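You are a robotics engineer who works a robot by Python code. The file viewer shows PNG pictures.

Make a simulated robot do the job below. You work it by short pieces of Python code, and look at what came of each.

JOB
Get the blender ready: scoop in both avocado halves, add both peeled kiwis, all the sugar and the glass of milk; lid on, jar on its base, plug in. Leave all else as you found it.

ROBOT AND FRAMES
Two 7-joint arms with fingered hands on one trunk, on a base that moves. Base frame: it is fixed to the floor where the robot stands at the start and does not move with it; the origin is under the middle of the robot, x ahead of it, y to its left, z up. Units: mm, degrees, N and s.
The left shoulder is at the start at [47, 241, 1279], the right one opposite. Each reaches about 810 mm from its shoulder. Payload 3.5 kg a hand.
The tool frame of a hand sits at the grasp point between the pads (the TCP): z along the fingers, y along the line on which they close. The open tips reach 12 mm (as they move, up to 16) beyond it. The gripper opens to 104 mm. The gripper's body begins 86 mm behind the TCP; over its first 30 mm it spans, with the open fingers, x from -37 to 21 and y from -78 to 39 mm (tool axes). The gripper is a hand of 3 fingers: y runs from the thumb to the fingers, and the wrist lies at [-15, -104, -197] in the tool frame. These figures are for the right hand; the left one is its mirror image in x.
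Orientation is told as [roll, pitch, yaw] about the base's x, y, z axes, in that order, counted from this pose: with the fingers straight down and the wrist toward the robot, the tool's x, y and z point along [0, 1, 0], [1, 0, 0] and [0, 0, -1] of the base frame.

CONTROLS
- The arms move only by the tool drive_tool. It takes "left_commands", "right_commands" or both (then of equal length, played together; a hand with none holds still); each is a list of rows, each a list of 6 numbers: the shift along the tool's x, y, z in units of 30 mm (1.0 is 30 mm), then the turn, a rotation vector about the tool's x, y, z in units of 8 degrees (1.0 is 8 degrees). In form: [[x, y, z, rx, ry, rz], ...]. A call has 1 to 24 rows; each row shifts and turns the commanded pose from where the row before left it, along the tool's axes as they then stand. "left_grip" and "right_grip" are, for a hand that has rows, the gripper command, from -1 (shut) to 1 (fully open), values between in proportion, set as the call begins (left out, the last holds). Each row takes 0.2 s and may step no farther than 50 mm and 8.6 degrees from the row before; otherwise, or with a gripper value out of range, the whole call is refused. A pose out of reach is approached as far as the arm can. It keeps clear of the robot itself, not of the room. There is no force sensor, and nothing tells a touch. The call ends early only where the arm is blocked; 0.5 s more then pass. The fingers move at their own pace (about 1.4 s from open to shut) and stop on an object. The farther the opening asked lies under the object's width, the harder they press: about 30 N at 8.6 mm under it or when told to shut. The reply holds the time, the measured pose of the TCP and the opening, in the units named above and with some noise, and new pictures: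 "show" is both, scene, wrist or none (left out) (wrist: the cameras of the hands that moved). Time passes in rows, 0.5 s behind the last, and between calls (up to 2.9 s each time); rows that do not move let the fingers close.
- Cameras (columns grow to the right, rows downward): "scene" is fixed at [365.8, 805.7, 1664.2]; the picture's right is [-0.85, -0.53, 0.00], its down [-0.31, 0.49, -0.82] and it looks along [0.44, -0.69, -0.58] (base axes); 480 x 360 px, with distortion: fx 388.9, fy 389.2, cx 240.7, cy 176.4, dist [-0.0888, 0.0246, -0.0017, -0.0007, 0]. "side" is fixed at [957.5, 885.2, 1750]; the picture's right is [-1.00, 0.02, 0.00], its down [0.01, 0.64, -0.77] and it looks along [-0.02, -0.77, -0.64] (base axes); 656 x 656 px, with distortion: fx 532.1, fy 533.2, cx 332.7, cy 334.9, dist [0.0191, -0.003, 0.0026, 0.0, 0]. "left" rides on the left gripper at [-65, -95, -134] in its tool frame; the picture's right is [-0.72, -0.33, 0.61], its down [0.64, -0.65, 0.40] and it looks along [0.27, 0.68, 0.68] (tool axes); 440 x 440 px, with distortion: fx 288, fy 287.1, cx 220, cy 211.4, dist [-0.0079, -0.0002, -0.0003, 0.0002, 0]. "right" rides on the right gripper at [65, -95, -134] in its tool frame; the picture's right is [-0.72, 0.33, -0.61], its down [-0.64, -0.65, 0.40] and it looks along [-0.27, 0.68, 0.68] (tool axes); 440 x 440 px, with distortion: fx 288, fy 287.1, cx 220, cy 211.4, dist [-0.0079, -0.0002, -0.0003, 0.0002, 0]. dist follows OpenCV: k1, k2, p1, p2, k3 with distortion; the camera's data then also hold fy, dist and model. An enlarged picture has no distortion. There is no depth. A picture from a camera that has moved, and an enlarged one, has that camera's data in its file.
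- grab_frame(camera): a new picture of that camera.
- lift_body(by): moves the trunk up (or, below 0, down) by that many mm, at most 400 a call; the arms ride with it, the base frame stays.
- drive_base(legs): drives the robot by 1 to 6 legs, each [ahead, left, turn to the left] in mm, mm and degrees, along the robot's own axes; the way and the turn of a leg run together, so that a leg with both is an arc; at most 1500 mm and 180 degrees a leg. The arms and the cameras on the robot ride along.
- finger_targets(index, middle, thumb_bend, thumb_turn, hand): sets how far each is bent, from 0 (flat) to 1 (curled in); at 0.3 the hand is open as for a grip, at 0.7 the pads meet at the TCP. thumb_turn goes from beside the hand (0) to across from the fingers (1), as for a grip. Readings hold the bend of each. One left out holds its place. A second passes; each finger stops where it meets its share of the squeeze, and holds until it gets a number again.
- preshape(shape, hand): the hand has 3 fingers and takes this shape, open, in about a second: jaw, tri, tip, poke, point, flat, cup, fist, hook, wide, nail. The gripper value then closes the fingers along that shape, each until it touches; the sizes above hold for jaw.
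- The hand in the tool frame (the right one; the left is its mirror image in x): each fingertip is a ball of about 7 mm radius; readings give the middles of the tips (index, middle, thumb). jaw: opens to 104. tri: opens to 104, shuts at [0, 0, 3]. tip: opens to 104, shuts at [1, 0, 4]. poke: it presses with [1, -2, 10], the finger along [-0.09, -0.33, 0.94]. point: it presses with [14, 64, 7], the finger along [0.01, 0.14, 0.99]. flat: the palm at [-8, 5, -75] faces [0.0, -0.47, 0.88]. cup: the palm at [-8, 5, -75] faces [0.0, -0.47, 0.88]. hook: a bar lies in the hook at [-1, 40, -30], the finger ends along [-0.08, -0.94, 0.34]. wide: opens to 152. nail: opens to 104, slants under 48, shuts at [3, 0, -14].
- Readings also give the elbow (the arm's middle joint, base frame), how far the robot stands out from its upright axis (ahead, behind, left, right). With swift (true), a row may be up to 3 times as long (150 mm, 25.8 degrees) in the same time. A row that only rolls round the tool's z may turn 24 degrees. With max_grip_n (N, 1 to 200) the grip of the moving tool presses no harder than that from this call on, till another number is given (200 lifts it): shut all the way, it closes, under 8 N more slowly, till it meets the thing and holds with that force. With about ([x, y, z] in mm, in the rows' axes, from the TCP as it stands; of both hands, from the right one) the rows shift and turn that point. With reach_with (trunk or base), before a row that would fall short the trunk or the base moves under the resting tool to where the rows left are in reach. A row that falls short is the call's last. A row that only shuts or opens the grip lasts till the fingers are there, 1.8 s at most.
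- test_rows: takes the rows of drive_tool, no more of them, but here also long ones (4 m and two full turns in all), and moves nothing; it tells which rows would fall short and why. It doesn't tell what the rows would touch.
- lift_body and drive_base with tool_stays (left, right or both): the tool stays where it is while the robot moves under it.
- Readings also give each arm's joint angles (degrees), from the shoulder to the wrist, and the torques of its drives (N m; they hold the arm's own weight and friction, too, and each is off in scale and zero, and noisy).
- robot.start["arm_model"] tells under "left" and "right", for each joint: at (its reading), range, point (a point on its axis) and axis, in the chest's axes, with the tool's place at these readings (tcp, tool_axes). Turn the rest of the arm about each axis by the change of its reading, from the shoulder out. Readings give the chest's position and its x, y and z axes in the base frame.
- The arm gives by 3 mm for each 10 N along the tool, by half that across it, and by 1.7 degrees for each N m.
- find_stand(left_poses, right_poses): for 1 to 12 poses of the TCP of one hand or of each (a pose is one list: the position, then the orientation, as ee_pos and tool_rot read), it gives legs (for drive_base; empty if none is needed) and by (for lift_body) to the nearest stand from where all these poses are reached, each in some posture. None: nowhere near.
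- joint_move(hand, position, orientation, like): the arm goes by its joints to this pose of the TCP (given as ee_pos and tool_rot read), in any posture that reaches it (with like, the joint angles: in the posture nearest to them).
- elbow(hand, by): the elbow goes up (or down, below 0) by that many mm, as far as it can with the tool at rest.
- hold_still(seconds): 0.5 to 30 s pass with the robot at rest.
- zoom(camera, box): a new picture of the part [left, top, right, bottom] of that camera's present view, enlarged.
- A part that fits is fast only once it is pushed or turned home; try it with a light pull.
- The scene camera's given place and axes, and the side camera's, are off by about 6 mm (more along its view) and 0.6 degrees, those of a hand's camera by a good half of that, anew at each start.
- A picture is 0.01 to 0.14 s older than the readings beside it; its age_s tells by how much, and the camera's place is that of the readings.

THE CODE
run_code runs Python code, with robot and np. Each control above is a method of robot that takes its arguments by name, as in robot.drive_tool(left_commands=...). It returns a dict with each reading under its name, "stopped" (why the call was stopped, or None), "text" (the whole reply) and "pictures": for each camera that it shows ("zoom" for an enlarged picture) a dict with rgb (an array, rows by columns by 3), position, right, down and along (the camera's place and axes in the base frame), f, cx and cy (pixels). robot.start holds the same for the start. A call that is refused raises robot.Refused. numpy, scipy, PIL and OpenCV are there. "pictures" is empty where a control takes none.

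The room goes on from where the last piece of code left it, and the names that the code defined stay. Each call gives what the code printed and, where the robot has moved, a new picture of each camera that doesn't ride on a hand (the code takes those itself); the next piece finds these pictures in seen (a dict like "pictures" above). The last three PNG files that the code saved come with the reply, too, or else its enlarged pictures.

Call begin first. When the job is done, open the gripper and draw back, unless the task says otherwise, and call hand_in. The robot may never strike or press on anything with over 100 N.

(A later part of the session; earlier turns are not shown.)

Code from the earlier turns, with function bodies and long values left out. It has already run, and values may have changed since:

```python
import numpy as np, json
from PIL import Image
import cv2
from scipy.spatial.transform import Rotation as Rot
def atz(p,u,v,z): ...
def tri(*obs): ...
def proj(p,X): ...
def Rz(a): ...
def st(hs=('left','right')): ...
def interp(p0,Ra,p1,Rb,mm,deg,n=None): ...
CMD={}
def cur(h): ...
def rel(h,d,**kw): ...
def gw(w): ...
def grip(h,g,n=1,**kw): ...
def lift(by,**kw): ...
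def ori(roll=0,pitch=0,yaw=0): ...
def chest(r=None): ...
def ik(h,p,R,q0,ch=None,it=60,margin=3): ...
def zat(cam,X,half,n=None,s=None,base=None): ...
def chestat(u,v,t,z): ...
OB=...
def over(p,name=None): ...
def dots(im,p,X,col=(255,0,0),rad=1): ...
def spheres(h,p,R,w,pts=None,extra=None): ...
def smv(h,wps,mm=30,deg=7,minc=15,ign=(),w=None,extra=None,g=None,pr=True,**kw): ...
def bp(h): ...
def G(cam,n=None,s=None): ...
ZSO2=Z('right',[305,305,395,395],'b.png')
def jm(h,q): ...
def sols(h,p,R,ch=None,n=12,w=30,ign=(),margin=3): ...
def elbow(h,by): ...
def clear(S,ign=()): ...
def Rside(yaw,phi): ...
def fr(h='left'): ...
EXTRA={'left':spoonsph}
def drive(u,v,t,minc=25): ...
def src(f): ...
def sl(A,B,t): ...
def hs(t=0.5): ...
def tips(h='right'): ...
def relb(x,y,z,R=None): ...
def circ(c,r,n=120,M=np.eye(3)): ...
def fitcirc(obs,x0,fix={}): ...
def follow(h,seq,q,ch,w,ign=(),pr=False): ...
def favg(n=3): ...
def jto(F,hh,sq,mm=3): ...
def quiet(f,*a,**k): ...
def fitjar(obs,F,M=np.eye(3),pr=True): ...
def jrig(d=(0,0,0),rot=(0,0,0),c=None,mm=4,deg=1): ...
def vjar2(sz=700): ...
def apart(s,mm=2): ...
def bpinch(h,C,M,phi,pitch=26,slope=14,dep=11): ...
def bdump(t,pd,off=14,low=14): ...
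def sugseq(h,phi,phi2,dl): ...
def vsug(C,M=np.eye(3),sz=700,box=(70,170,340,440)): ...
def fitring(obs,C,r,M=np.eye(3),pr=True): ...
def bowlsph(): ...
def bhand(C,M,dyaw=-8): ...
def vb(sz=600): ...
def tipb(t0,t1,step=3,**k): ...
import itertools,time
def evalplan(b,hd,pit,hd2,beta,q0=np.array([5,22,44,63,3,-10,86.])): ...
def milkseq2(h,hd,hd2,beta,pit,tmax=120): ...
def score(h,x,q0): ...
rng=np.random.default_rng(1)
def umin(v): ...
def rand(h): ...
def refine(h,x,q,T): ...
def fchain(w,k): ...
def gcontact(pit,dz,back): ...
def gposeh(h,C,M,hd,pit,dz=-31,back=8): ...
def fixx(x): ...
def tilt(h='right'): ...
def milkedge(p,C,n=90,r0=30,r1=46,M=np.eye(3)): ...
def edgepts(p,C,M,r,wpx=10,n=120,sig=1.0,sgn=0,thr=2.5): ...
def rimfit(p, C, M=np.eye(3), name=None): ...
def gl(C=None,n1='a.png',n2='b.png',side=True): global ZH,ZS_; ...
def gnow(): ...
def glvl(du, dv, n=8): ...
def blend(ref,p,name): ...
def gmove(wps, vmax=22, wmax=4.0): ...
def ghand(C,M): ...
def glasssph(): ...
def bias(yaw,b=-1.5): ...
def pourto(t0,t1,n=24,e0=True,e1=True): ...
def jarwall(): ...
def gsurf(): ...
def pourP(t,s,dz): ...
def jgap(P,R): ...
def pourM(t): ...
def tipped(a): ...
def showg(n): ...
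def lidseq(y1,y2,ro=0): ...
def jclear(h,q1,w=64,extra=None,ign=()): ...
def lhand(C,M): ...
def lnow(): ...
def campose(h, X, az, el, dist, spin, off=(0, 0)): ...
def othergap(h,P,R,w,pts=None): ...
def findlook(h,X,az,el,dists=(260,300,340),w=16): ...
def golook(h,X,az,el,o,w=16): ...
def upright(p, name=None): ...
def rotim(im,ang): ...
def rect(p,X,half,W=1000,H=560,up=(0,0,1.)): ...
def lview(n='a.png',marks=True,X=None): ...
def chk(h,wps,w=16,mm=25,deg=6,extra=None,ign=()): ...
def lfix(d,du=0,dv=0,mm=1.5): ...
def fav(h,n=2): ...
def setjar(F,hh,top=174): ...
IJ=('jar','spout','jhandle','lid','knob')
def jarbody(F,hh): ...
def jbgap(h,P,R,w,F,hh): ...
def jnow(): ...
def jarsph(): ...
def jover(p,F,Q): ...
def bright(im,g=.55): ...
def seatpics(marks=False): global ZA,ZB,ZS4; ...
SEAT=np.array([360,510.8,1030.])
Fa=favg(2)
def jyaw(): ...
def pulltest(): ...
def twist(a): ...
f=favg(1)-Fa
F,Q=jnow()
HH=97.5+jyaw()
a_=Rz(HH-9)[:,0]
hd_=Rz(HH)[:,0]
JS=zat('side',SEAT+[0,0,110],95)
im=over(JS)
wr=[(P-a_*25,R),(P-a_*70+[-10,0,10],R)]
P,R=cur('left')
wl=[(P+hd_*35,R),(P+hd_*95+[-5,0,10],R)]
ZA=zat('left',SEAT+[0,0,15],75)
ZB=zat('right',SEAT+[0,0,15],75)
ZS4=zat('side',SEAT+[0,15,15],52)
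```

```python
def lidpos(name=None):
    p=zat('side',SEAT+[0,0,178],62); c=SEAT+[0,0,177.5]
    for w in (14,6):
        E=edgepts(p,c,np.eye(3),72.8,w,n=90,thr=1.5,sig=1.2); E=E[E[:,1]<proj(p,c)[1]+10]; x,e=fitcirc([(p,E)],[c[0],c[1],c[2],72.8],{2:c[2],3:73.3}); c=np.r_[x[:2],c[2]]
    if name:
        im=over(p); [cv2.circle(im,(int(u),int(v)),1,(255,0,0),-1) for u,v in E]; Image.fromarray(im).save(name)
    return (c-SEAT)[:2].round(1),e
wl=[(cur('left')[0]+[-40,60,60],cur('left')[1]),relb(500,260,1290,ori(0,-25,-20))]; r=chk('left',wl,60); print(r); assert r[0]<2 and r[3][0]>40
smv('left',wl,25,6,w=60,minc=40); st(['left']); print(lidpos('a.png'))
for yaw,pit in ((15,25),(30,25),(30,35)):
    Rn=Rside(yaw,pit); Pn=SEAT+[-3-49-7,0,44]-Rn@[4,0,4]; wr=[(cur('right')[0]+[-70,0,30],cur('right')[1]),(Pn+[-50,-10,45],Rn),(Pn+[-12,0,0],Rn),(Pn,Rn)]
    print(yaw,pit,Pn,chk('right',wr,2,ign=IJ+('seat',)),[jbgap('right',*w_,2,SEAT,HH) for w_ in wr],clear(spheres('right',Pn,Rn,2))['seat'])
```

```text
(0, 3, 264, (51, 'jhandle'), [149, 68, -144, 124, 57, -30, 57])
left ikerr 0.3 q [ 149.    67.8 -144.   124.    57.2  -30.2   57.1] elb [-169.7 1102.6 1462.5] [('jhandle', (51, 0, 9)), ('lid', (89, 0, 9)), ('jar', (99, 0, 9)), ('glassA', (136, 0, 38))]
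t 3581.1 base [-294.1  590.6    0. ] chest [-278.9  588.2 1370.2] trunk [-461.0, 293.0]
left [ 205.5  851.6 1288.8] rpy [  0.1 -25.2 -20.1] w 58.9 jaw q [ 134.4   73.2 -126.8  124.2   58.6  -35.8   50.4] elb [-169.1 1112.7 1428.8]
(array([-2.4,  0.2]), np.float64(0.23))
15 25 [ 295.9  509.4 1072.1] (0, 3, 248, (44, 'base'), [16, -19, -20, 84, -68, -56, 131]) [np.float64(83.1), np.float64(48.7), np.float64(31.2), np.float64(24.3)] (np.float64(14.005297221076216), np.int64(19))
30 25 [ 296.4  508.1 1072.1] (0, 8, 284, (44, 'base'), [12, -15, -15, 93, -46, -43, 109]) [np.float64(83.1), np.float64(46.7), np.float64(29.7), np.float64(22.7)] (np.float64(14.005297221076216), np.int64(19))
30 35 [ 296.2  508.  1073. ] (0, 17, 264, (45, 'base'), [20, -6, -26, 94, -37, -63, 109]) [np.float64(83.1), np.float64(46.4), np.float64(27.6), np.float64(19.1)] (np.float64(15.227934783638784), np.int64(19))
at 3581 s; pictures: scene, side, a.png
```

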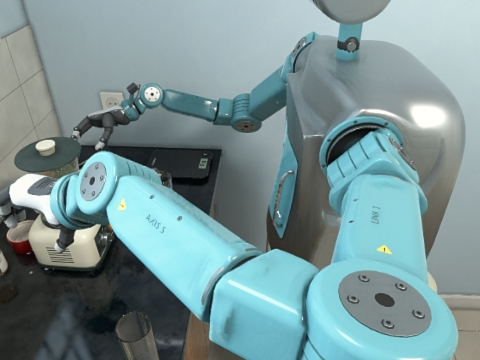

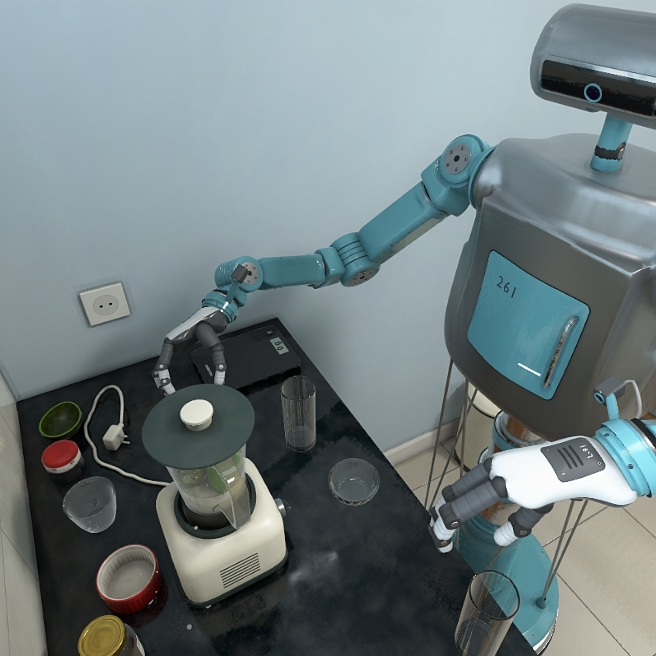

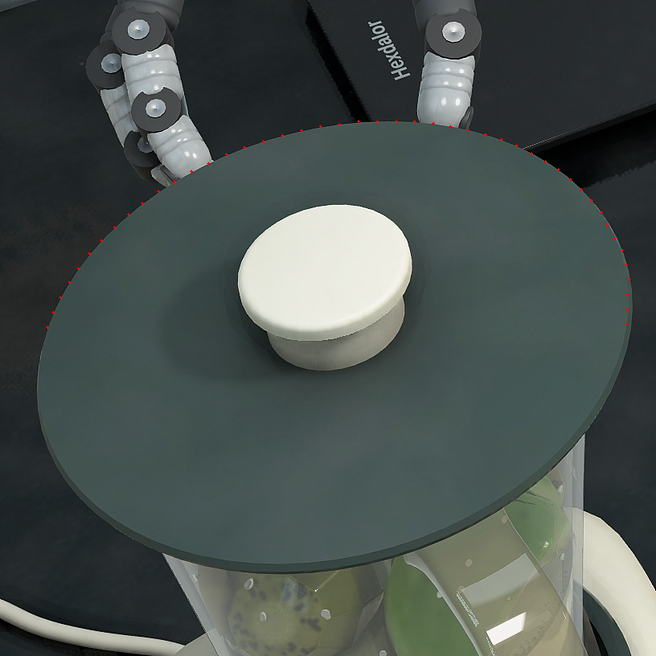

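```python
elbow('left',-140); grip('right',gw(2),3,max_grip_n=10)
Rn=Rside(30,35); Pn=SEAT+[-3-49-7,0,44]-Rn@[4,0,4]; wr=[(cur('right')[0]+[-70,0,30],cur('right')[1]),(Pn+[-50,-10,45],Rn),(Pn+[-14,0,0],Rn)]
smv('right',wr,15,5,w=2,ign=IJ,minc=10); F0=fav('right'); print(tips('right').round(1))
for k in range(12):
    quiet(rel,'right',[4 if k<2 else 2,0,0],mm=1.5); f=fav('right',1)-F0; o,e=lidpos(); print(k,f.round(1),bp('right')[0],o)
    if o[0]>-0.8 or f[0]>13: break
lidpos('a.png'); rel('right',[-16,0,2],mm=3); hs(.5); print(lidpos()); ZS4=zat('side',SEAT+[0,15,15],52); Image.fromarray(bright(over(ZS4))).save('b.png')
```

```text
right ikerr 0.0 q [ 18.3  -5.5 -26.6  97.  -37.2 -64.5 108.4] elb [-152.9  389.3 1086.9] [('seat', (19, 18, 19)), ('base', (45, 18, 19)), ('glassB', (77, 18, 34)), ('side', (109, 5, 49))]
[[ 288.1  509.3 1075.7]
 [ 279.3  505.5 1063.9]
 [ 280.1  513.5 1071.8]]
0 [ 0.4 -0.2 -0.2] [ 285.7  507.6 1074.1] [-2.4  0.1]
1 [ 0.6 -0.3 -0.2] [ 289.9  508.2 1074. ] [-2.4  0.2]
2 [ 1.9  0.2 -0.6] [ 292.   507.8 1073.7] [-2.4  0.2]
3 [ 0.4  0.2 -0.2] [ 293.7  508.  1074.1] [-2.4  0.2]
4 [ 3.5 -0.2 -0.5] [ 294.9  508.  1074.4] [-2.   0.2]
5 [ 3.  -0.2  0.5] [ 296.4  507.6 1074.5] [-0.5  0.1]
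(array([-0.5,  0.1]), np.float64(0.22))
at 3610 s; pictures: scene, side, a.png, b.png
```

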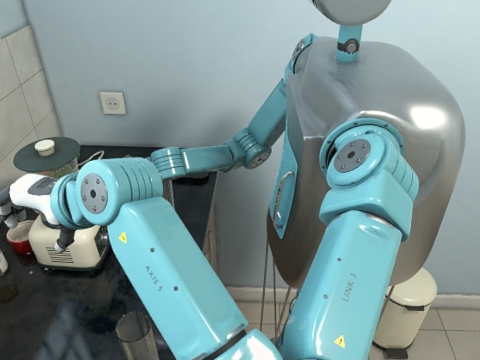

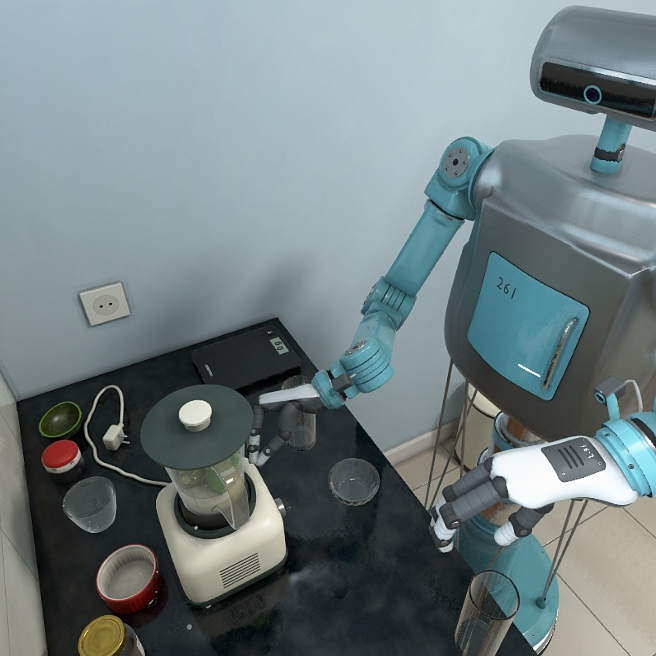

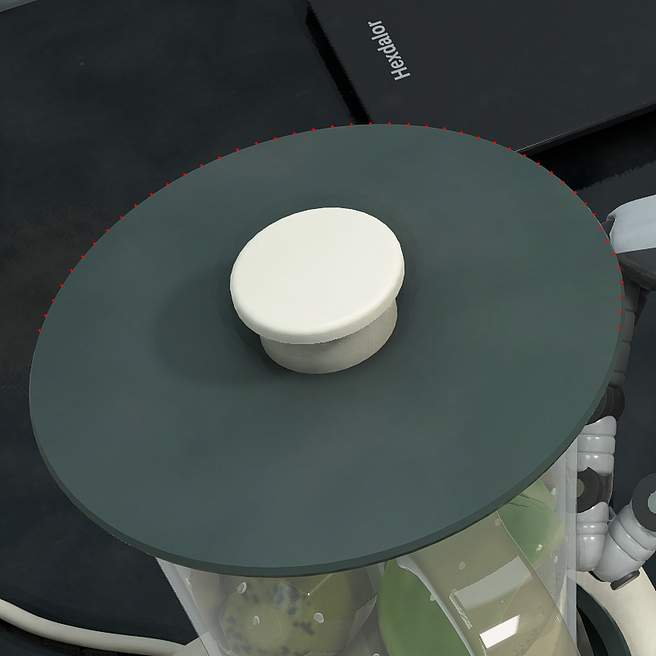

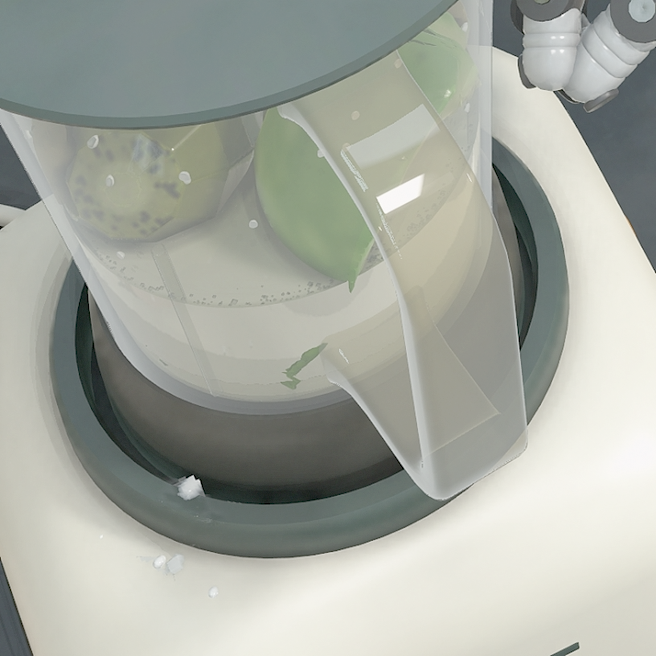

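```python
smv('right',[(cur('right')[0]+[-45,-10,50],cur('right')[1]),(np.array([230,370,1220.]),Rside(10,40))],18,5,w=2,ign=(),minc=-20); st()
PS0=zat('side',[455,170,920],45,'a.png'); SS0=zat('side',[382,-15,1098],34,'b.png'); PE0=zat('scene',[440,120,930],45,'c.png')
```

```text
right ikerr 0.0 q [  35.1   10.3  -27.9  122.3  -28.2 -112.   104.6] elb [ -76.6  307.2 1129.2] [('lid', (-1, 0, 9)), ('jar', (9, 0, 9)), ('seat', (37, 0, 19)), ('knob', (51, 0, 9))]
t 3615.5 base [-294.1  590.6    0. ] chest [-279.9  588.9 1367. ] trunk [-461.0, 293.0]
left [ 207.1  851.2 1287.9] rpy [  0.  -25.4 -20. ] w 58.9 jaw q [ 49.   63.9 -26.3 124.1  58.6 -63.5  28.9] elb [-137.9 1091.4 1290. ]
right [ 229.7  370.7 1219.7] rpy [ 50.    0.  -79.7] w 0.0 jaw q [  37.    14.   -30.8  122.5  -24.2 -113.6  108.7] elb [ -70.5  290.6 1136.9]
at 3616 s; pictures: scene, side, a.png, b.png, c.png
```

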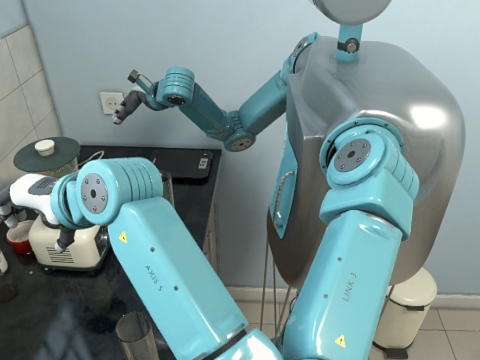

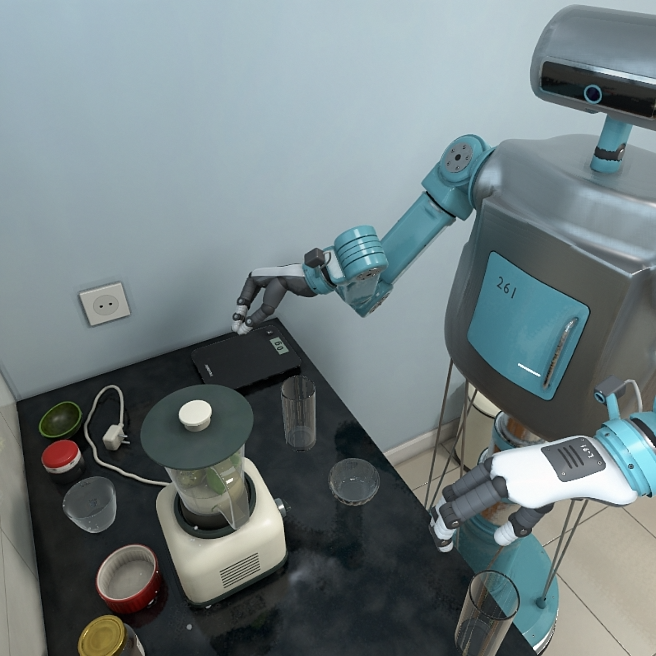

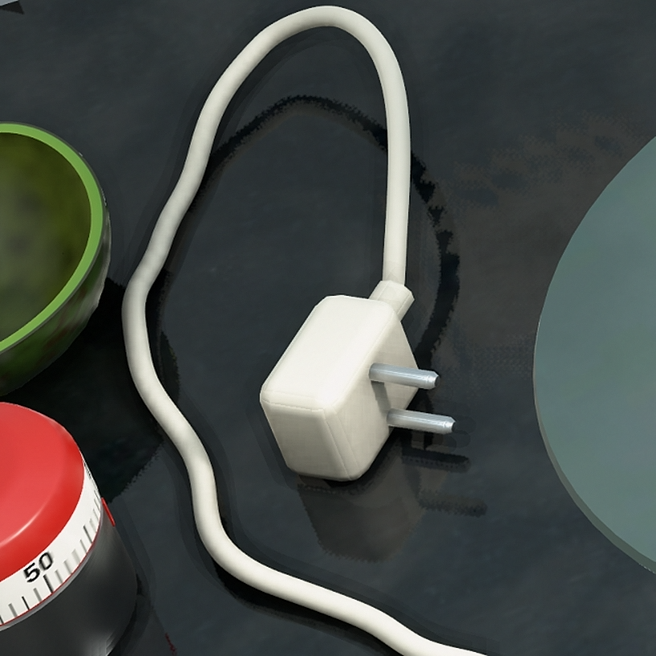

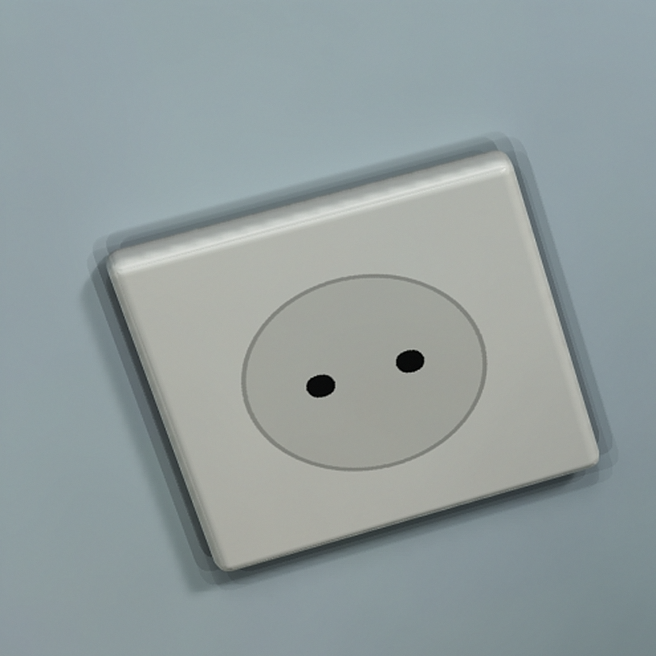

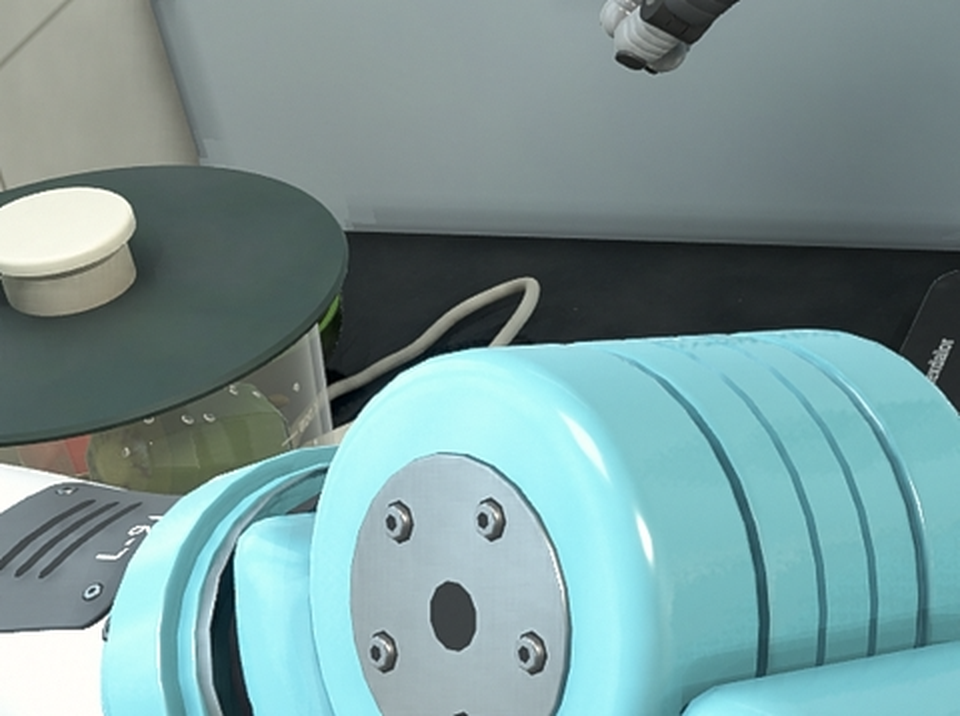

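```python
print([atz(PS0,u,v,938).round().tolist() for u,v in ((262,397),(322,297),(390,302),(335,413))])
print([atz(PS0,u,v,z).round().tolist() for u,v,z in ((372,372,929),(437,380,929),(390,417,910),(452,425,910))])
for pts in (((320,385),(411,345)),((410,361),(411,488))):
    print(tri((SS0,*pts[0]),(ZSO2,*pts[1])) if True else 0)
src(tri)
g=G('right','a.png',2)
```

```text
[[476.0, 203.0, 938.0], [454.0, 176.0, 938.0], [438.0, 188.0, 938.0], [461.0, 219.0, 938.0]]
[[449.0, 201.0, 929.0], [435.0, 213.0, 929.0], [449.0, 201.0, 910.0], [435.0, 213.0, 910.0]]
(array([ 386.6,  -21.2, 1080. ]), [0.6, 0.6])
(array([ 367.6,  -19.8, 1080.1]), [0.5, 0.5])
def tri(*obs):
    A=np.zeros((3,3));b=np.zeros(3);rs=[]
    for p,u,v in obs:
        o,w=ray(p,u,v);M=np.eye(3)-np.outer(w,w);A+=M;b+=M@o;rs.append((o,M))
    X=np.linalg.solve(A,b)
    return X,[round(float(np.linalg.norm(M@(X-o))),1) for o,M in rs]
at 3619 s; pictures: a.png
```

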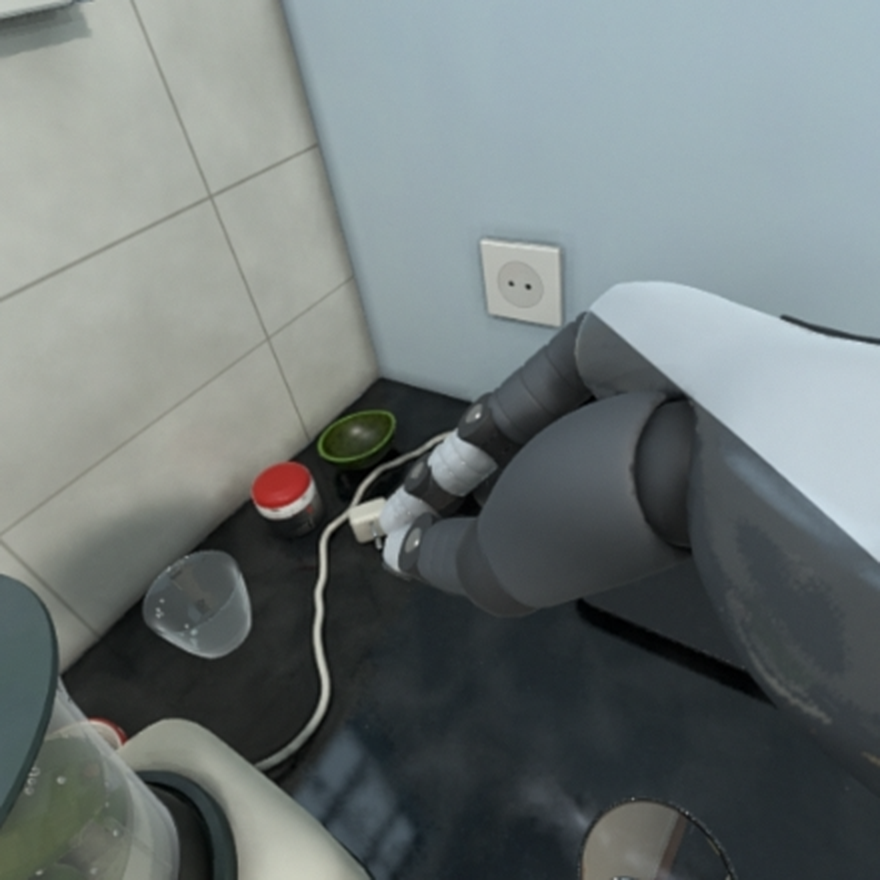

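```python
OB['scale']=[160,105,125,928]; OB.pop('socket',None); OB['shell2']=[532,100,48,936]
def plugM(hp): return Rz(hp)                      # columns: pins p, boot b, top s
def phand(C,M,al,gam=0,con=(-1,0,12)):
    a=np.radians(al); z=np.array([np.sin(a),0,-np.cos(a)]); y=np.array([0,-1.,0]); Rp=np.c_[np.cross(y,z),y,z]
    Rp=Rot.from_rotvec(np.radians([gam,0,0])).as_matrix()@Rp      # tilt about the pins: thumb higher
    tip=np.array([con[0],18.5+7.5,con[2]]); P=tip-Rp@[0,-26,3]
    return np.array(C)+M@P,M@Rp
SOC=np.array([377,-19,1080.]); NW=np.array([.064,1,0]); NW/=np.linalg.norm(NW)
MI=np.c_[-NW,[0,0,1.],np.cross(-NW,[0,0,1.])]; CI=SOC+NW*10.5; print(MI.round(2))
def plugseq(Cn,hp,al):
    g=phand(Cn,plugM(hp),al,8); i0=phand(CI+NW*60,MI,al,8); i1=phand(CI,MI,al,8); up=(g[0]+[0,0,110],g[1])
    return [g,up]+interp(*up,*i0,200,16)+[i1]
def pscore(x,q0):
    v,t,z,cu,cv,hp,al=x; ch=chestat(umin(v),v,t,z); seq=plugseq([cu,cv,919.5],hp,al); q=np.array(q0,float); mj=99; mc=(999,'',0); s6=99; qs=None
    for i,(P,R) in enumerate(seq):
        q,e,ea,pts=ik('right',P,R,q,ch,it=25)
        if e+3*ea>2: return -1,None
        if i==0: qs=q.copy()
        mj=min(mj,jm('right',q))
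        if i>=len(seq)-2 or i==0: s6=min(s6,abs(q[5]))
        S=spheres('right',P,R,40,pts); mc=min(mc,min((v_[0],k_,i) for k_,v_ in clear(S[36:]).items()))
    return min(mc[0]/45,mj/22,(s6+5)/35,1.2),(round(mc[0]),mc[1:],round(mj),round(s6),q.round().astype(int).tolist(),qs.round().astype(int).tolist())
lo_=np.array([404,-10,1180,330,190,20,45.]); hi_=np.array([680,60,1450,440,290,100,60.]); PL=[]; t0=time.time()
while time.time()-t0<50:
    x=rng.uniform(lo_,hi_); q=np.r_[rng.uniform(0,70),rng.uniform(10,80),rng.uniform(-70,30),rng.uniform(50,100),rng.uniform(-90,120),rng.uniform(-70,20),rng.uniform(-30,150)]
    s,i=pscore(x,q)
    if i: PL.append((s,x,i))
PL.sort(key=lambda a:-a[0]); print(len(PL))
for s,x,i in PL[:12]: print(round(s,2),x.round(),i)
```

```text
[[-0.1  0.  -1. ]
 [-1.   0.   0.1]
 [-0.   1.   0. ]]
374
1.15 [ 539.   48. 1278.  400.  245.   75.   49.] (57, ('side', 3), 25, 39, [18, 121, -90, 98, 21, -39, -18], [-21, 98, -69, 68, -94, -55, -74])
1.13 [ 515.   54. 1357.  340.  216.   38.   47.] (51, ('side', 12), 29, 47, [48, 113, -118, 93, 13, -47, -19], [11, 93, -105, 96, -36, -57, -108])
0.98 [ 592.   47. 1253.  432.  250.   61.   49.] (56, ('side', 13), 22, 30, [30, 124, -98, 91, 20, -30, -25], [-6, 102, -82, 71, -87, -47, -70])
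0.89 [ 423.   56. 1431.  396.  221.   66.   55.] (40, ('scale', 0), 28, 54, [17, 96, -90, 89, 31, -59, -13], [10, 69, -106, 51, -67, -54, -83])
0.83 [ 514.   40. 1413.  385.  193.   29.   47.] (52, ('side', 11), 22, 24, [69, 24, 125, 84, 1, -28, 99], [10, 7, 73, 75, 19, -37, 35])
0.77 [ 600.   28. 1396.  336.  247.   26.   49.] (38, ('glassB', 6), 20, 22, [63, 20, 109, 69, -20, -24, 131], [-1, 9, 46, 84, 13, -36, 63])
0.77 [ 564.   32. 1333.  369.  254.   42.   57.] (35, ('scale', 0), 17, 39, [78, 94, -109, 83, 28, -62, -59], [49, 85, -109, 88, -43, -39, -129])
0.71 [ 448.   56. 1398.  418.  279.   41.   45.] (32, ('glassB', 8), 18, 36, [43, 20, 117, 96, -10, -40, 144], [-15, 15, 51, 85, 13, -36, 78])
0.7 [ 567.   51. 1434.  426.  234.   44.   51.] (36, ('glassB', 8), 19, 20, [42, 37, 128, 71, -7, -29, 130], [-19, 34, 47, 43, 103, -20, 0])
0.67 [ 574.   52. 1406.  395.  191.   30.   46.] (33, ('glassB', 8), 20, 19, [24, 31, 117, 76, -5, -40, 151], [-34, 28, 51, 66, 40, -19, 77])
0.67 [ 436.   51. 1432.  404.  257.   62.   50.] (44, ('glassB', 9), 16, 18, [66, 25, 130, 89, 7, -24, 102], [-13, 25, 45, 62, 75, -28, 13])
0.59 [ 442.   56. 1415.  427.  226.   51.   56.] (29, ('glassB', 8), 15, 16, [70, 34, 132, 89, 2, -21, 104], [-19, 23, 52, 61, 84, -20, 16])
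at 3619 s; pictures: none, as the robot has not moved
```

```python
PC0=np.array([457,196.5,919.5]); HP0=139
b=(umin(535),535,48,1278); ch=chestat(*b)
for a1 in (-15,0,15):
    for Cn,hp in (((400,245),75),((410,235),70)):
        g=phand(PC0,plugM(HP0),a1,8); g2=phand([*Cn,919.5],plugM(hp),a1,8); sq=[g]+interp(g[0]+[0,0,10],g[1],g2[0]+[0,0,10],g2[1],30,12)
        ss=sols('right',*g,ch,n=8,w=50); rs=sorted([(follow('right',sq,s[2],ch,45,ign=('counter',)),s[2].round().astype(int).tolist()) for s in ss],key=lambda r:(r[0][0]>2,-min(r[0][1]*2,r[0][3][0])))
        print(a1,Cn,hp,rs[:2])
seq=plugseq([400,245,919.5],75,50); q=np.array([-21,98,-69,68,-94,-55,-74.])
for P,R in seq:
    q,e,ea,pts=ik('right',P,R,q,ch); print(P.round(),q.round(),round(e+ea,1),'elb',pts[3].round(),'wr',pts[5].round(),sorted((round(v[0]),k,int(v[1])) for k,v in clear(spheres('right',P,R,40,pts)).items())[:2])
```

```text
-15 (400, 245) 75 [((0, 12, 1, (23, 'timer', 0)), [13, 98, -67, 57, -5, 29, 87]), ((0, 12, 1, (23, 'timer', 0)), [16, 98, -69, 57, -6, 29, 88])]
-15 (410, 235) 70 [((0, 18, 7, (23, 'timer', 0)), [-48, 111, -42, 57, -123, -38, -125]), ((0, 11, 1, (23, 'timer', 0)), [13, 98, -67, 57, -5, 29, 87])]
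0 (400, 245) 75 []
0 (410, 235) 70 []
15 (400, 245) 75 []
15 (410, 235) 70 []
[399. 242. 930.] [-21.  99. -69.  69. -94. -55. -74.] 0.1 elb [ 160.  222. 1289.] wr [ 273.  109. 1059.] [(8, 'counter', 19), (59, 'scale', 36)]
[ 399.  242. 1040.] [-24. 118. -79.  83. -87. -66. -68.] 0.0 elb [ 173.  269. 1375.] wr [ 273.  109. 1168.] [(74, 'side', 38), (112, 'timer', 16)]
[ 397.  225. 1043.] [-19. 114. -83.  85. -78. -70. -65.] 0.0 elb [ 166.  250. 1364.] wr [ 242.   98. 1143.] [(60, 'side', 38), (117, 'timer', 16)]
[ 394.  208. 1047.] [-15. 111. -87.  89. -69. -74. -61.] 0.0 elb [ 160.  238. 1354.] wr [ 214.   97. 1118.] [(57, 'side', 38), (118, 'shell2', 13)]
[ 392.  191. 1051.] [-11. 109. -90.  92. -60. -77. -56.] 0.0 elb [ 156.  229. 1346.] wr [ 190.  105. 1097.] [(65, 'side', 38), (110, 'scale', 36)]
[ 389.  174. 1054.] [ -8. 108. -91.  97. -51. -79. -51.] 0.0 elb [ 153.  223. 1341.] wr [ 173.  122. 1081.] [(80, 'side', 38), (97, 'scale', 34)]
[ 387.  157. 1058.] [ -4. 108. -91. 101. -42. -80. -45.] 0.0 elb [ 151.  220. 1340.] wr [ 164.  144. 1071.] [(84, 'scale', 33), (101, 'counter', 10)]
[ 384.  140. 1062.] [ -1. 108. -91. 105. -32. -79. -39.] 0.0 elb [ 148.  218. 1344.] wr [ 162.  168. 1069.] [(76, 'scale', 33), (95, 'counter', 10)]
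[ 382.  123. 1065.] [  3. 110. -89. 109. -22. -77. -34.] 0.0 elb [ 144.  217. 1353.] wr [ 169.  191. 1075.] [(72, 'scale', 10), (92, 'counter', 10)]
[ 379.  106. 1069.] [  7. 113. -87. 111. -11. -72. -29.] 0.1 elb [ 138.  215. 1365.] wr [ 182.  211. 1089.] [(74, 'scale', 10), (94, 'counter', 10)]
[ 376.   89. 1073.] [ 11. 115. -85. 112.   1. -66. -25.] 0.1 elb [ 129.  213. 1380.] wr [ 202.  225. 1110.] [(82, 'scale', 10), (88, 'side', 9)]
[ 374.   72. 1076.] [ 15. 119. -82. 110.  14. -59. -24.] 0.1 elb [ 119.  212. 1395.] wr [ 227.  229. 1137.] [(75, 'side', 9), (95, 'scale', 10)]
[ 371.   55. 1080.] [ 17. 121. -79. 106.  29. -50. -25.] 0.1 elb [ 110.  211. 1408.] wr [ 253.  224. 1167.] [(62, 'side', 9), (110, 'scale', 0)]
[ 368.   -5. 1080.] [ 19. 121. -89.  98.  23. -40. -20.] 0.1 elb [ 105.  204. 1404.] wr [ 249.  164. 1167.] [(2, 'side', 9), (111, 'scale', 0)]
at 3619 s; pictures: none, as the robot has not moved
```

```python
def g1score(x,q0,a1=0):
    v,t,z,cu,cv,hp,al=x; ch=chestat(umin(v),v,t,z); g=phand(PC0,plugM(HP0),a1,8); g2=phand([cu,cv,919.5],plugM(hp),a1,8); sq=[g]+interp(*g,*g2,60,25); q=np.array(q0,float); mj=99; mc=999; s6=99; el=999
    for i,(P,R) in enumerate(sq):
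        q,e,ea,pts=ik('right',P,R,q,ch,it=25)
        if e+3*ea>2: return -1,None
        if i==0: qs=q.copy()
        mj=min(mj,jm('right',q)); s6=min(s6,abs(q[5])); el=min(el,q[3]); mc=min(mc,min(v_[0] for v_ in clear(spheres('right',P,R,40,pts)[36:]).values()))
    return min(mc/45,mj/20,(s6+10)/30,el/35,1.2),(round(mc),round(mj),round(s6),qs.round().astype(int).tolist(),q.round().astype(int).tolist())
lo_=np.array([404,35,1200,340,200,45,45.]); hi_=np.array([520,65,1420,440,270,100,58.]); PL=[]; t0=time.time()
while time.time()-t0<75:
    x=rng.uniform(lo_,hi_); s1,i1=max((g1score(x,np.r_[rng.uniform(-20,40),rng.uniform(20,90),rng.uniform(-60,40),60,rng.uniform(20,110),rng.uniform(-60,-10),rng.uniform(-60,20)]) for _ in range(2)),key=lambda a:a[0])
    if s1<.5: continue
    s,i=pscore(x,np.array([-10,90,-80,70,-80,-55,-80.])+rng.normal(size=7)*12)
    if i: PL.append((min(s,s1),x,i,i1))
PL.sort(key=lambda a:-a[0]); print(len(PL))
for s,x,i,i1 in PL[:8]: print(round(s,2),x.round(),i,i1)
```

```text
327
1.12 [ 465.   57. 1301.  438.  203.   47.   51.] (56, ('scale', 0), 26, 47, [23, 121, -98, 104, 24, -47, -13], [-16, 99, -78, 85, -48, -49, -90]) (83, 29, 71, [-10, 59, 59, 39, 66, -76, -66], [-10, 41, 57, 79, 13, -86, 48])
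1.04 [ 442.   56. 1335.  409.  225.   56.   53.] (47, ('scale', 0), 32, 50, [39, 115, -102, 103, 27, -58, -24], [4, 93, -90, 84, -56, -50, -99]) (77, 31, 54, [-10, 62, 36, 37, 83, -65, -63], [-28, 48, 40, 87, 29, -76, 66])
1.04 [ 437.   59. 1314.  354.  202.   48.   45.] (47, ('side', 12), 24, 54, [45, 123, -110, 108, 17, -54, -23], [0, 102, -96, 103, -43, -57, -106]) (72, 27, 62, [-20, 59, 51, 43, 79, -69, -60], [-33, 33, 56, 103, 22, -88, 64])
1.03 [ 476.   51. 1281.  410.  228.   57.   49.] (55, ('scale', 0), 23, 45, [35, 123, -93, 106, 26, -52, -30], [-10, 105, -75, 91, -60, -45, -96]) (77, 32, 64, [-6, 66, 38, 41, 80, -72, -61], [-25, 51, 44, 91, 32, -83, 59])
1.01 [ 420.   64. 1352.  370.  252.   67.   49.] (52, ('scale', 0), 23, 50, [16, 113, -104, 103, 19, -50, 4], [-12, 91, -89, 86, -59, -61, -97]) (71, 32, 59, [-21, 56, 57, 35, 76, -66, -67], [-29, 28, 55, 99, 20, -78, 47])
1.0 [ 425.   65. 1327.  382.  260.   59.   53.] (45, ('scale', 0), 24, 47, [16, 117, -103, 104, 25, -47, 0], [-17, 95, -83, 93, -50, -65, -96]) (54, 28, 67, [-23, 54, 66, 41, 71, -72, -64], [-21, 27, 59, 99, 14, -87, 48])
1.0 [ 445.   57. 1302.  341.  267.   68.   51.] (48, ('scale', 0), 22, 51, [21, 121, -93, 107, 27, -51, -15], [-23, 102, -73, 100, -62, -63, -102]) (59, 22, 77, [-6, 56, 58, 45, 61, -78, -62], [-13, 22, 57, 111, 12, -93, 32])
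1.0 [ 491.   52. 1288.  397.  264.   60.   49.] (56, ('side', 13), 23, 46, [42, 123, -100, 104, 24, -50, -32], [-2, 104, -81, 93, -62, -46, -100]) (50, 26, 72, [0, 63, 47, 35, 68, -76, -67], [-13, 39, 49, 96, 19, -89, 45])
at 3619 s; pictures: none, as the robot has not moved
```

```python
wr=[(np.array([150,320,1300.]),ori(0,-25,5))]; r=chk('right',wr,2); print(r); assert r[0]<2 and r[3][0]>40
smv('right',wr,25,6,w=2,minc=40); drive(-294,590,28,minc=40)
wr=[(np.array([190,370,1300.]),ori(0,-15,15))]; r=chk('right',wr,2); print(r); assert r[0]<2 and r[3][0]>40
smv('right',wr,25,6,w=2,minc=40); drive(-294,590,56,minc=40); st()
```

```text
(4, 3, 335, (47, 'side'), [41, 52, -10, 141, 44, -94, 41])
Traceback (most recent call last):
  File "code722", line 1, in <module>
    wr=[(np.array([150,320,1300.]),ori(0,-25,5))]; r=chk('right',wr,2); print(r); assert r[0]<2 and r[3][0]>40
                                                                                         ^^^^^^^^^^^^^^^^^^^^^
AssertionError
at 3619 s; pictures: none, as the robot has not moved
```

```python
for P in ([200,370,1320.],[210,390,1310.]):
    for o in ((0,-35,15),(0,-25,25)): print(P,o,chk('right',[(np.array(P),ori(*o))],2))
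```

```text
[200, 370, 1320.0] (0, -35, 15) (0, 3, 331, (45, 'side'), [49, 55, -25, 134, 40, -72, 41])
[200, 370, 1320.0] (0, -25, 25) (0, 3, 333, (57, 'side'), [55, 51, -22, 124, 59, -77, 25])
[210, 390, 1310.0] (0, -35, 15) (0, 3, 328, (59, 'side'), [51, 51, -30, 133, 35, -73, 43])
[210, 390, 1310.0] (0, -25, 25) (0, 3, 332, (69, 'side'), [56, 48, -27, 123, 55, -76, 27])
at 3619 s; pictures: none, as the robot has not moved
```

```python
smv('right',[(np.array([225,385,1260.]),sl(cur('right')[1],ori(0,-25,25),.5)),(np.array([210,390,1310.]),ori(0,-25,25))],25,6,w=2,minc=40); drive(-294,590,28,minc=40); st(['right'])
wr=[(np.array([190,560,1310.]),ori(0,-25,40)),(np.array([230,420,1310.]),ori(0,-20,25))]; r=chk('right',wr,2); print(r); assert r[0]<2 and r[3][0]>40
smv('right',wr,25,6,w=2,minc=40); drive(-294,590,56,minc=40); st()
```

```text
right ikerr 0.0 q [ 56.7  49.  -27.7 122.9  55.5 -75.5  27.2] elb [ -76.2  129.2 1266.9] [('side', (66, 17, 49)), ('lid', (104, 0, 32)), ('jar', (115, 0, 32)), ('spout', (130, 0, 32))]
drive clearance (77, 'side')
t 3627.8 base [-293.8  594.2   27.9] chest [-281.2  595.  1366.2] trunk [-461.0, 293.0]
right [ 243.9  649.9 1311.3] rpy [  0.2 -25.3  53.3] w 0.0 jaw q [ 54.3  45.6 -23.5 122.7  54.5 -78.3  24.5] elb [ 111.7  297.9 1254.1]
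(16, 3, 371, (99, 'side'), [7, 65, 36, 138, 64, -90, 33])
Traceback (most recent call last):
  File "code724", line 2, in <module>
    wr=[(np.array([190,560,1310.]),ori(0,-25,40)),(np.array([230,420,1310.]),ori(0,-20,25))]; r=chk('right',wr,2); print(r); assert r[0]<2 and r[3][0]>40
                                                                                                                                    ^^^^^^^^^^^^^^^^^^^^^
AssertionError
at 3628 s; pictures: scene, side
```

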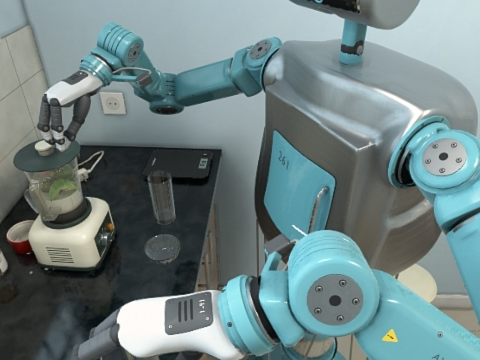

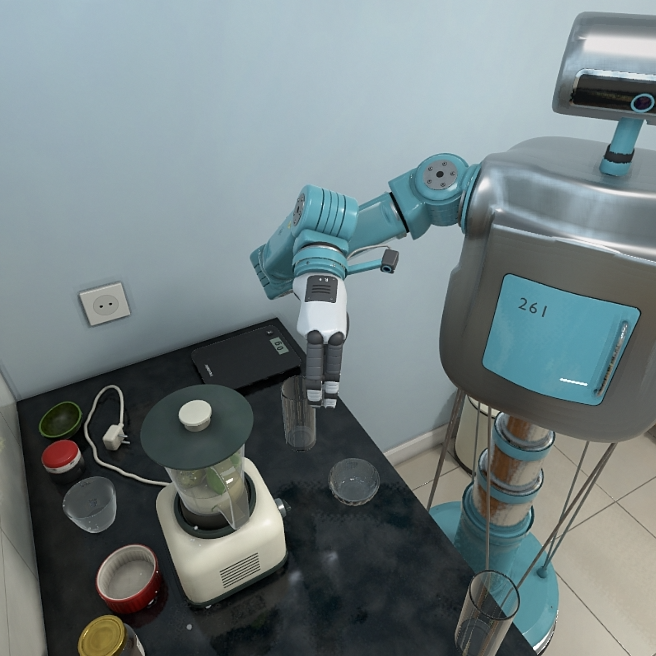

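```python
for P,o in (([300,400,1330.],(0,-20,25)),([320,340,1330.],(0,-15,20)),([330,300,1320.],(0,-10,20))):
    print(P,o,chk('right',[(np.array([265,540,1335.]),ori(0,-25,42)),(np.array(P),ori(*o))],2))
```

```text
[300, 400, 1330.0] (0, -20, 25) (0, 17, 371, (105, 'side'), [18, 70, 24, 121, 65, -83, 24])
[320, 340, 1330.0] (0, -15, 20) (0, 17, 371, (101, 'side'), [17, 72, 28, 111, 66, -88, 17])
[330, 300, 1320.0] (0, -10, 20) (0, 17, 371, (97, 'side'), [17, 73, 29, 102, 70, -89, 9])
at 3628 s; pictures: none, as the robot has not moved
```

```python
smv('right',[(np.array([265,540,1335.]),ori(0,-25,42)),(np.array([330,300,1335.]),ori(0,-10,20))],25,6,w=2,minc=40)
drive(-294,594,56,minc=40); drive(-294,460,56,minc=40); st()
```

```text
right ikerr 0.0 q [ 20.5  75.8  25.5 100.6  71.3 -89.5   9.8] elb [  26.5  151.5 1315.2] [('side', (95, 14, 49)), ('knob', (107, 6, 19)), ('lid', (111, 6, 32)), ('jar', (119, 6, 32))]
drive clearance (91, 'knob')
drive clearance (92, 'knob')
t 3637.9 base [-290.4  457.7   56.1] chest [-285.3  468.4 1366.6] trunk [-461.0, 293.0]
left [-233.9 1018.9 1286.8] rpy [  0.1 -25.3  36.1] w 58.9 jaw q [ 49.   63.9 -26.3 124.1  58.6 -63.5  28.9] elb [-622.2  869.5 1286.1]
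right [ 393.   497.6 1334.8] rpy [ -0.1 -10.   48.4] w 0.0 jaw q [ 21.3  75.7  24.9 100.2  71.4 -89.5   9.3] elb [ 195.3  223.9 1316.9]
at 3638 s; pictures: scene, side
```

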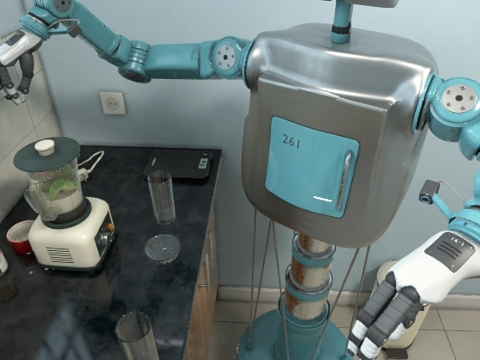

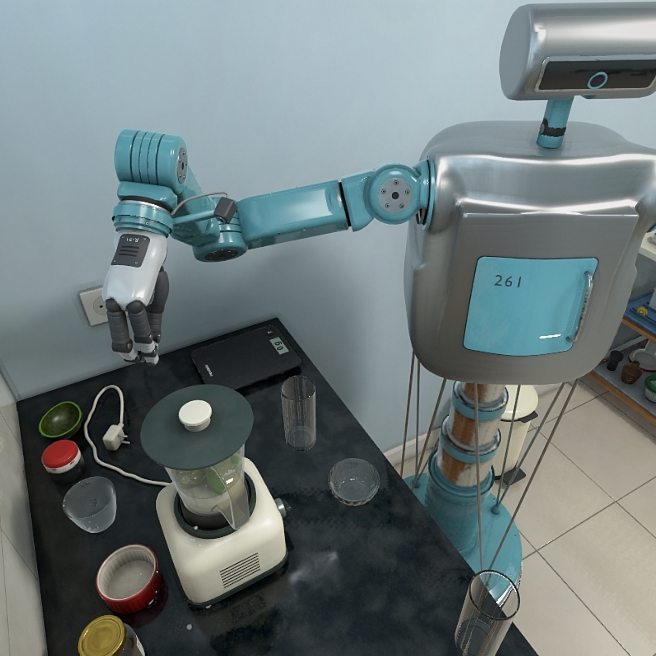

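```python
Rp=ori(0,0,49)
wr=[(np.array([420,330,1320.]),ori(0,-8,49)),(np.array([440,230,1220.]),Rp)]; r=chk('right',wr,56); print(r); assert r[0]<2 and r[3][0]>40
smv('right',wr,25,6,w=56,g=gw(56),minc=40,max_grip_n=20); lift(1305-chest()[0][2]); st(['right'])
wr=[(np.array([450,205,1020.]),Rp)]; r=chk('right',wr+[phand(PC0,plugM(HP0),0,8)],56); print(r)
smv('right',wr,22,6,w=56,minc=30); hs(.6); st(['right']); PA1=zat('right',PC0,50,'a.png'); PS1=zat('side',PC0,34,'b.png'); g=G('right','c.png',2)
```

```text
(0, 5, 371, (87, 'back'), [2, 63, 73, 71, 54, -108, -44])
right ikerr 0.1 q [   2.4   63.    73.1   71.    53.6 -108.3  -44.2] elb [ 163.7  201.2 1253.5] [('back', (87, 12, 11)), ('knob', (94, 0, 32)), ('lid', (104, 1, 32)), ('jar', (111, 0, 32))]
t 3645.4 base [-290.4  457.5   56.1] chest [-281.3  477.  1301.4] trunk [-397.0, 357.0]
right [ 440.7  228.5 1156.8] rpy [ 0.1  0.  49.1] w 55.2 jaw q [   5.    62.9   75.2   70.9   51.7 -110.4  -46.1] elb [ 170.6  209.2 1188.5]
(0, 7, 371, (12, 'timer'), [6, 55, 66, 40, 44, -83, -69])
right ikerr 0.0 q [  1.6  52.8  76.5  60.7  48.2 -95.7 -60.9] elb [ 143.1  216.5 1139.8] [('timer', (68, 6, 19)), ('milk', (87, 6, 9)), ('side', (89, 6, 38)), ('glassB', (107, 6, 49))]
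t 3648.2 base [-290.4  457.5   56.1] chest [-279.1  477.6 1303. ] trunk [-397.0, 357.0]
right [ 449.   203.1 1021.1] rpy [ 0.1  0.1 49.1] w 55.2 jaw q [ -1.   52.6  76.   61.3  50.8 -94.8 -60. ] elb [ 140.3  211.6 1141.3]
at 3649 s; pictures: scene, side, a.png, b.png, c.png
```

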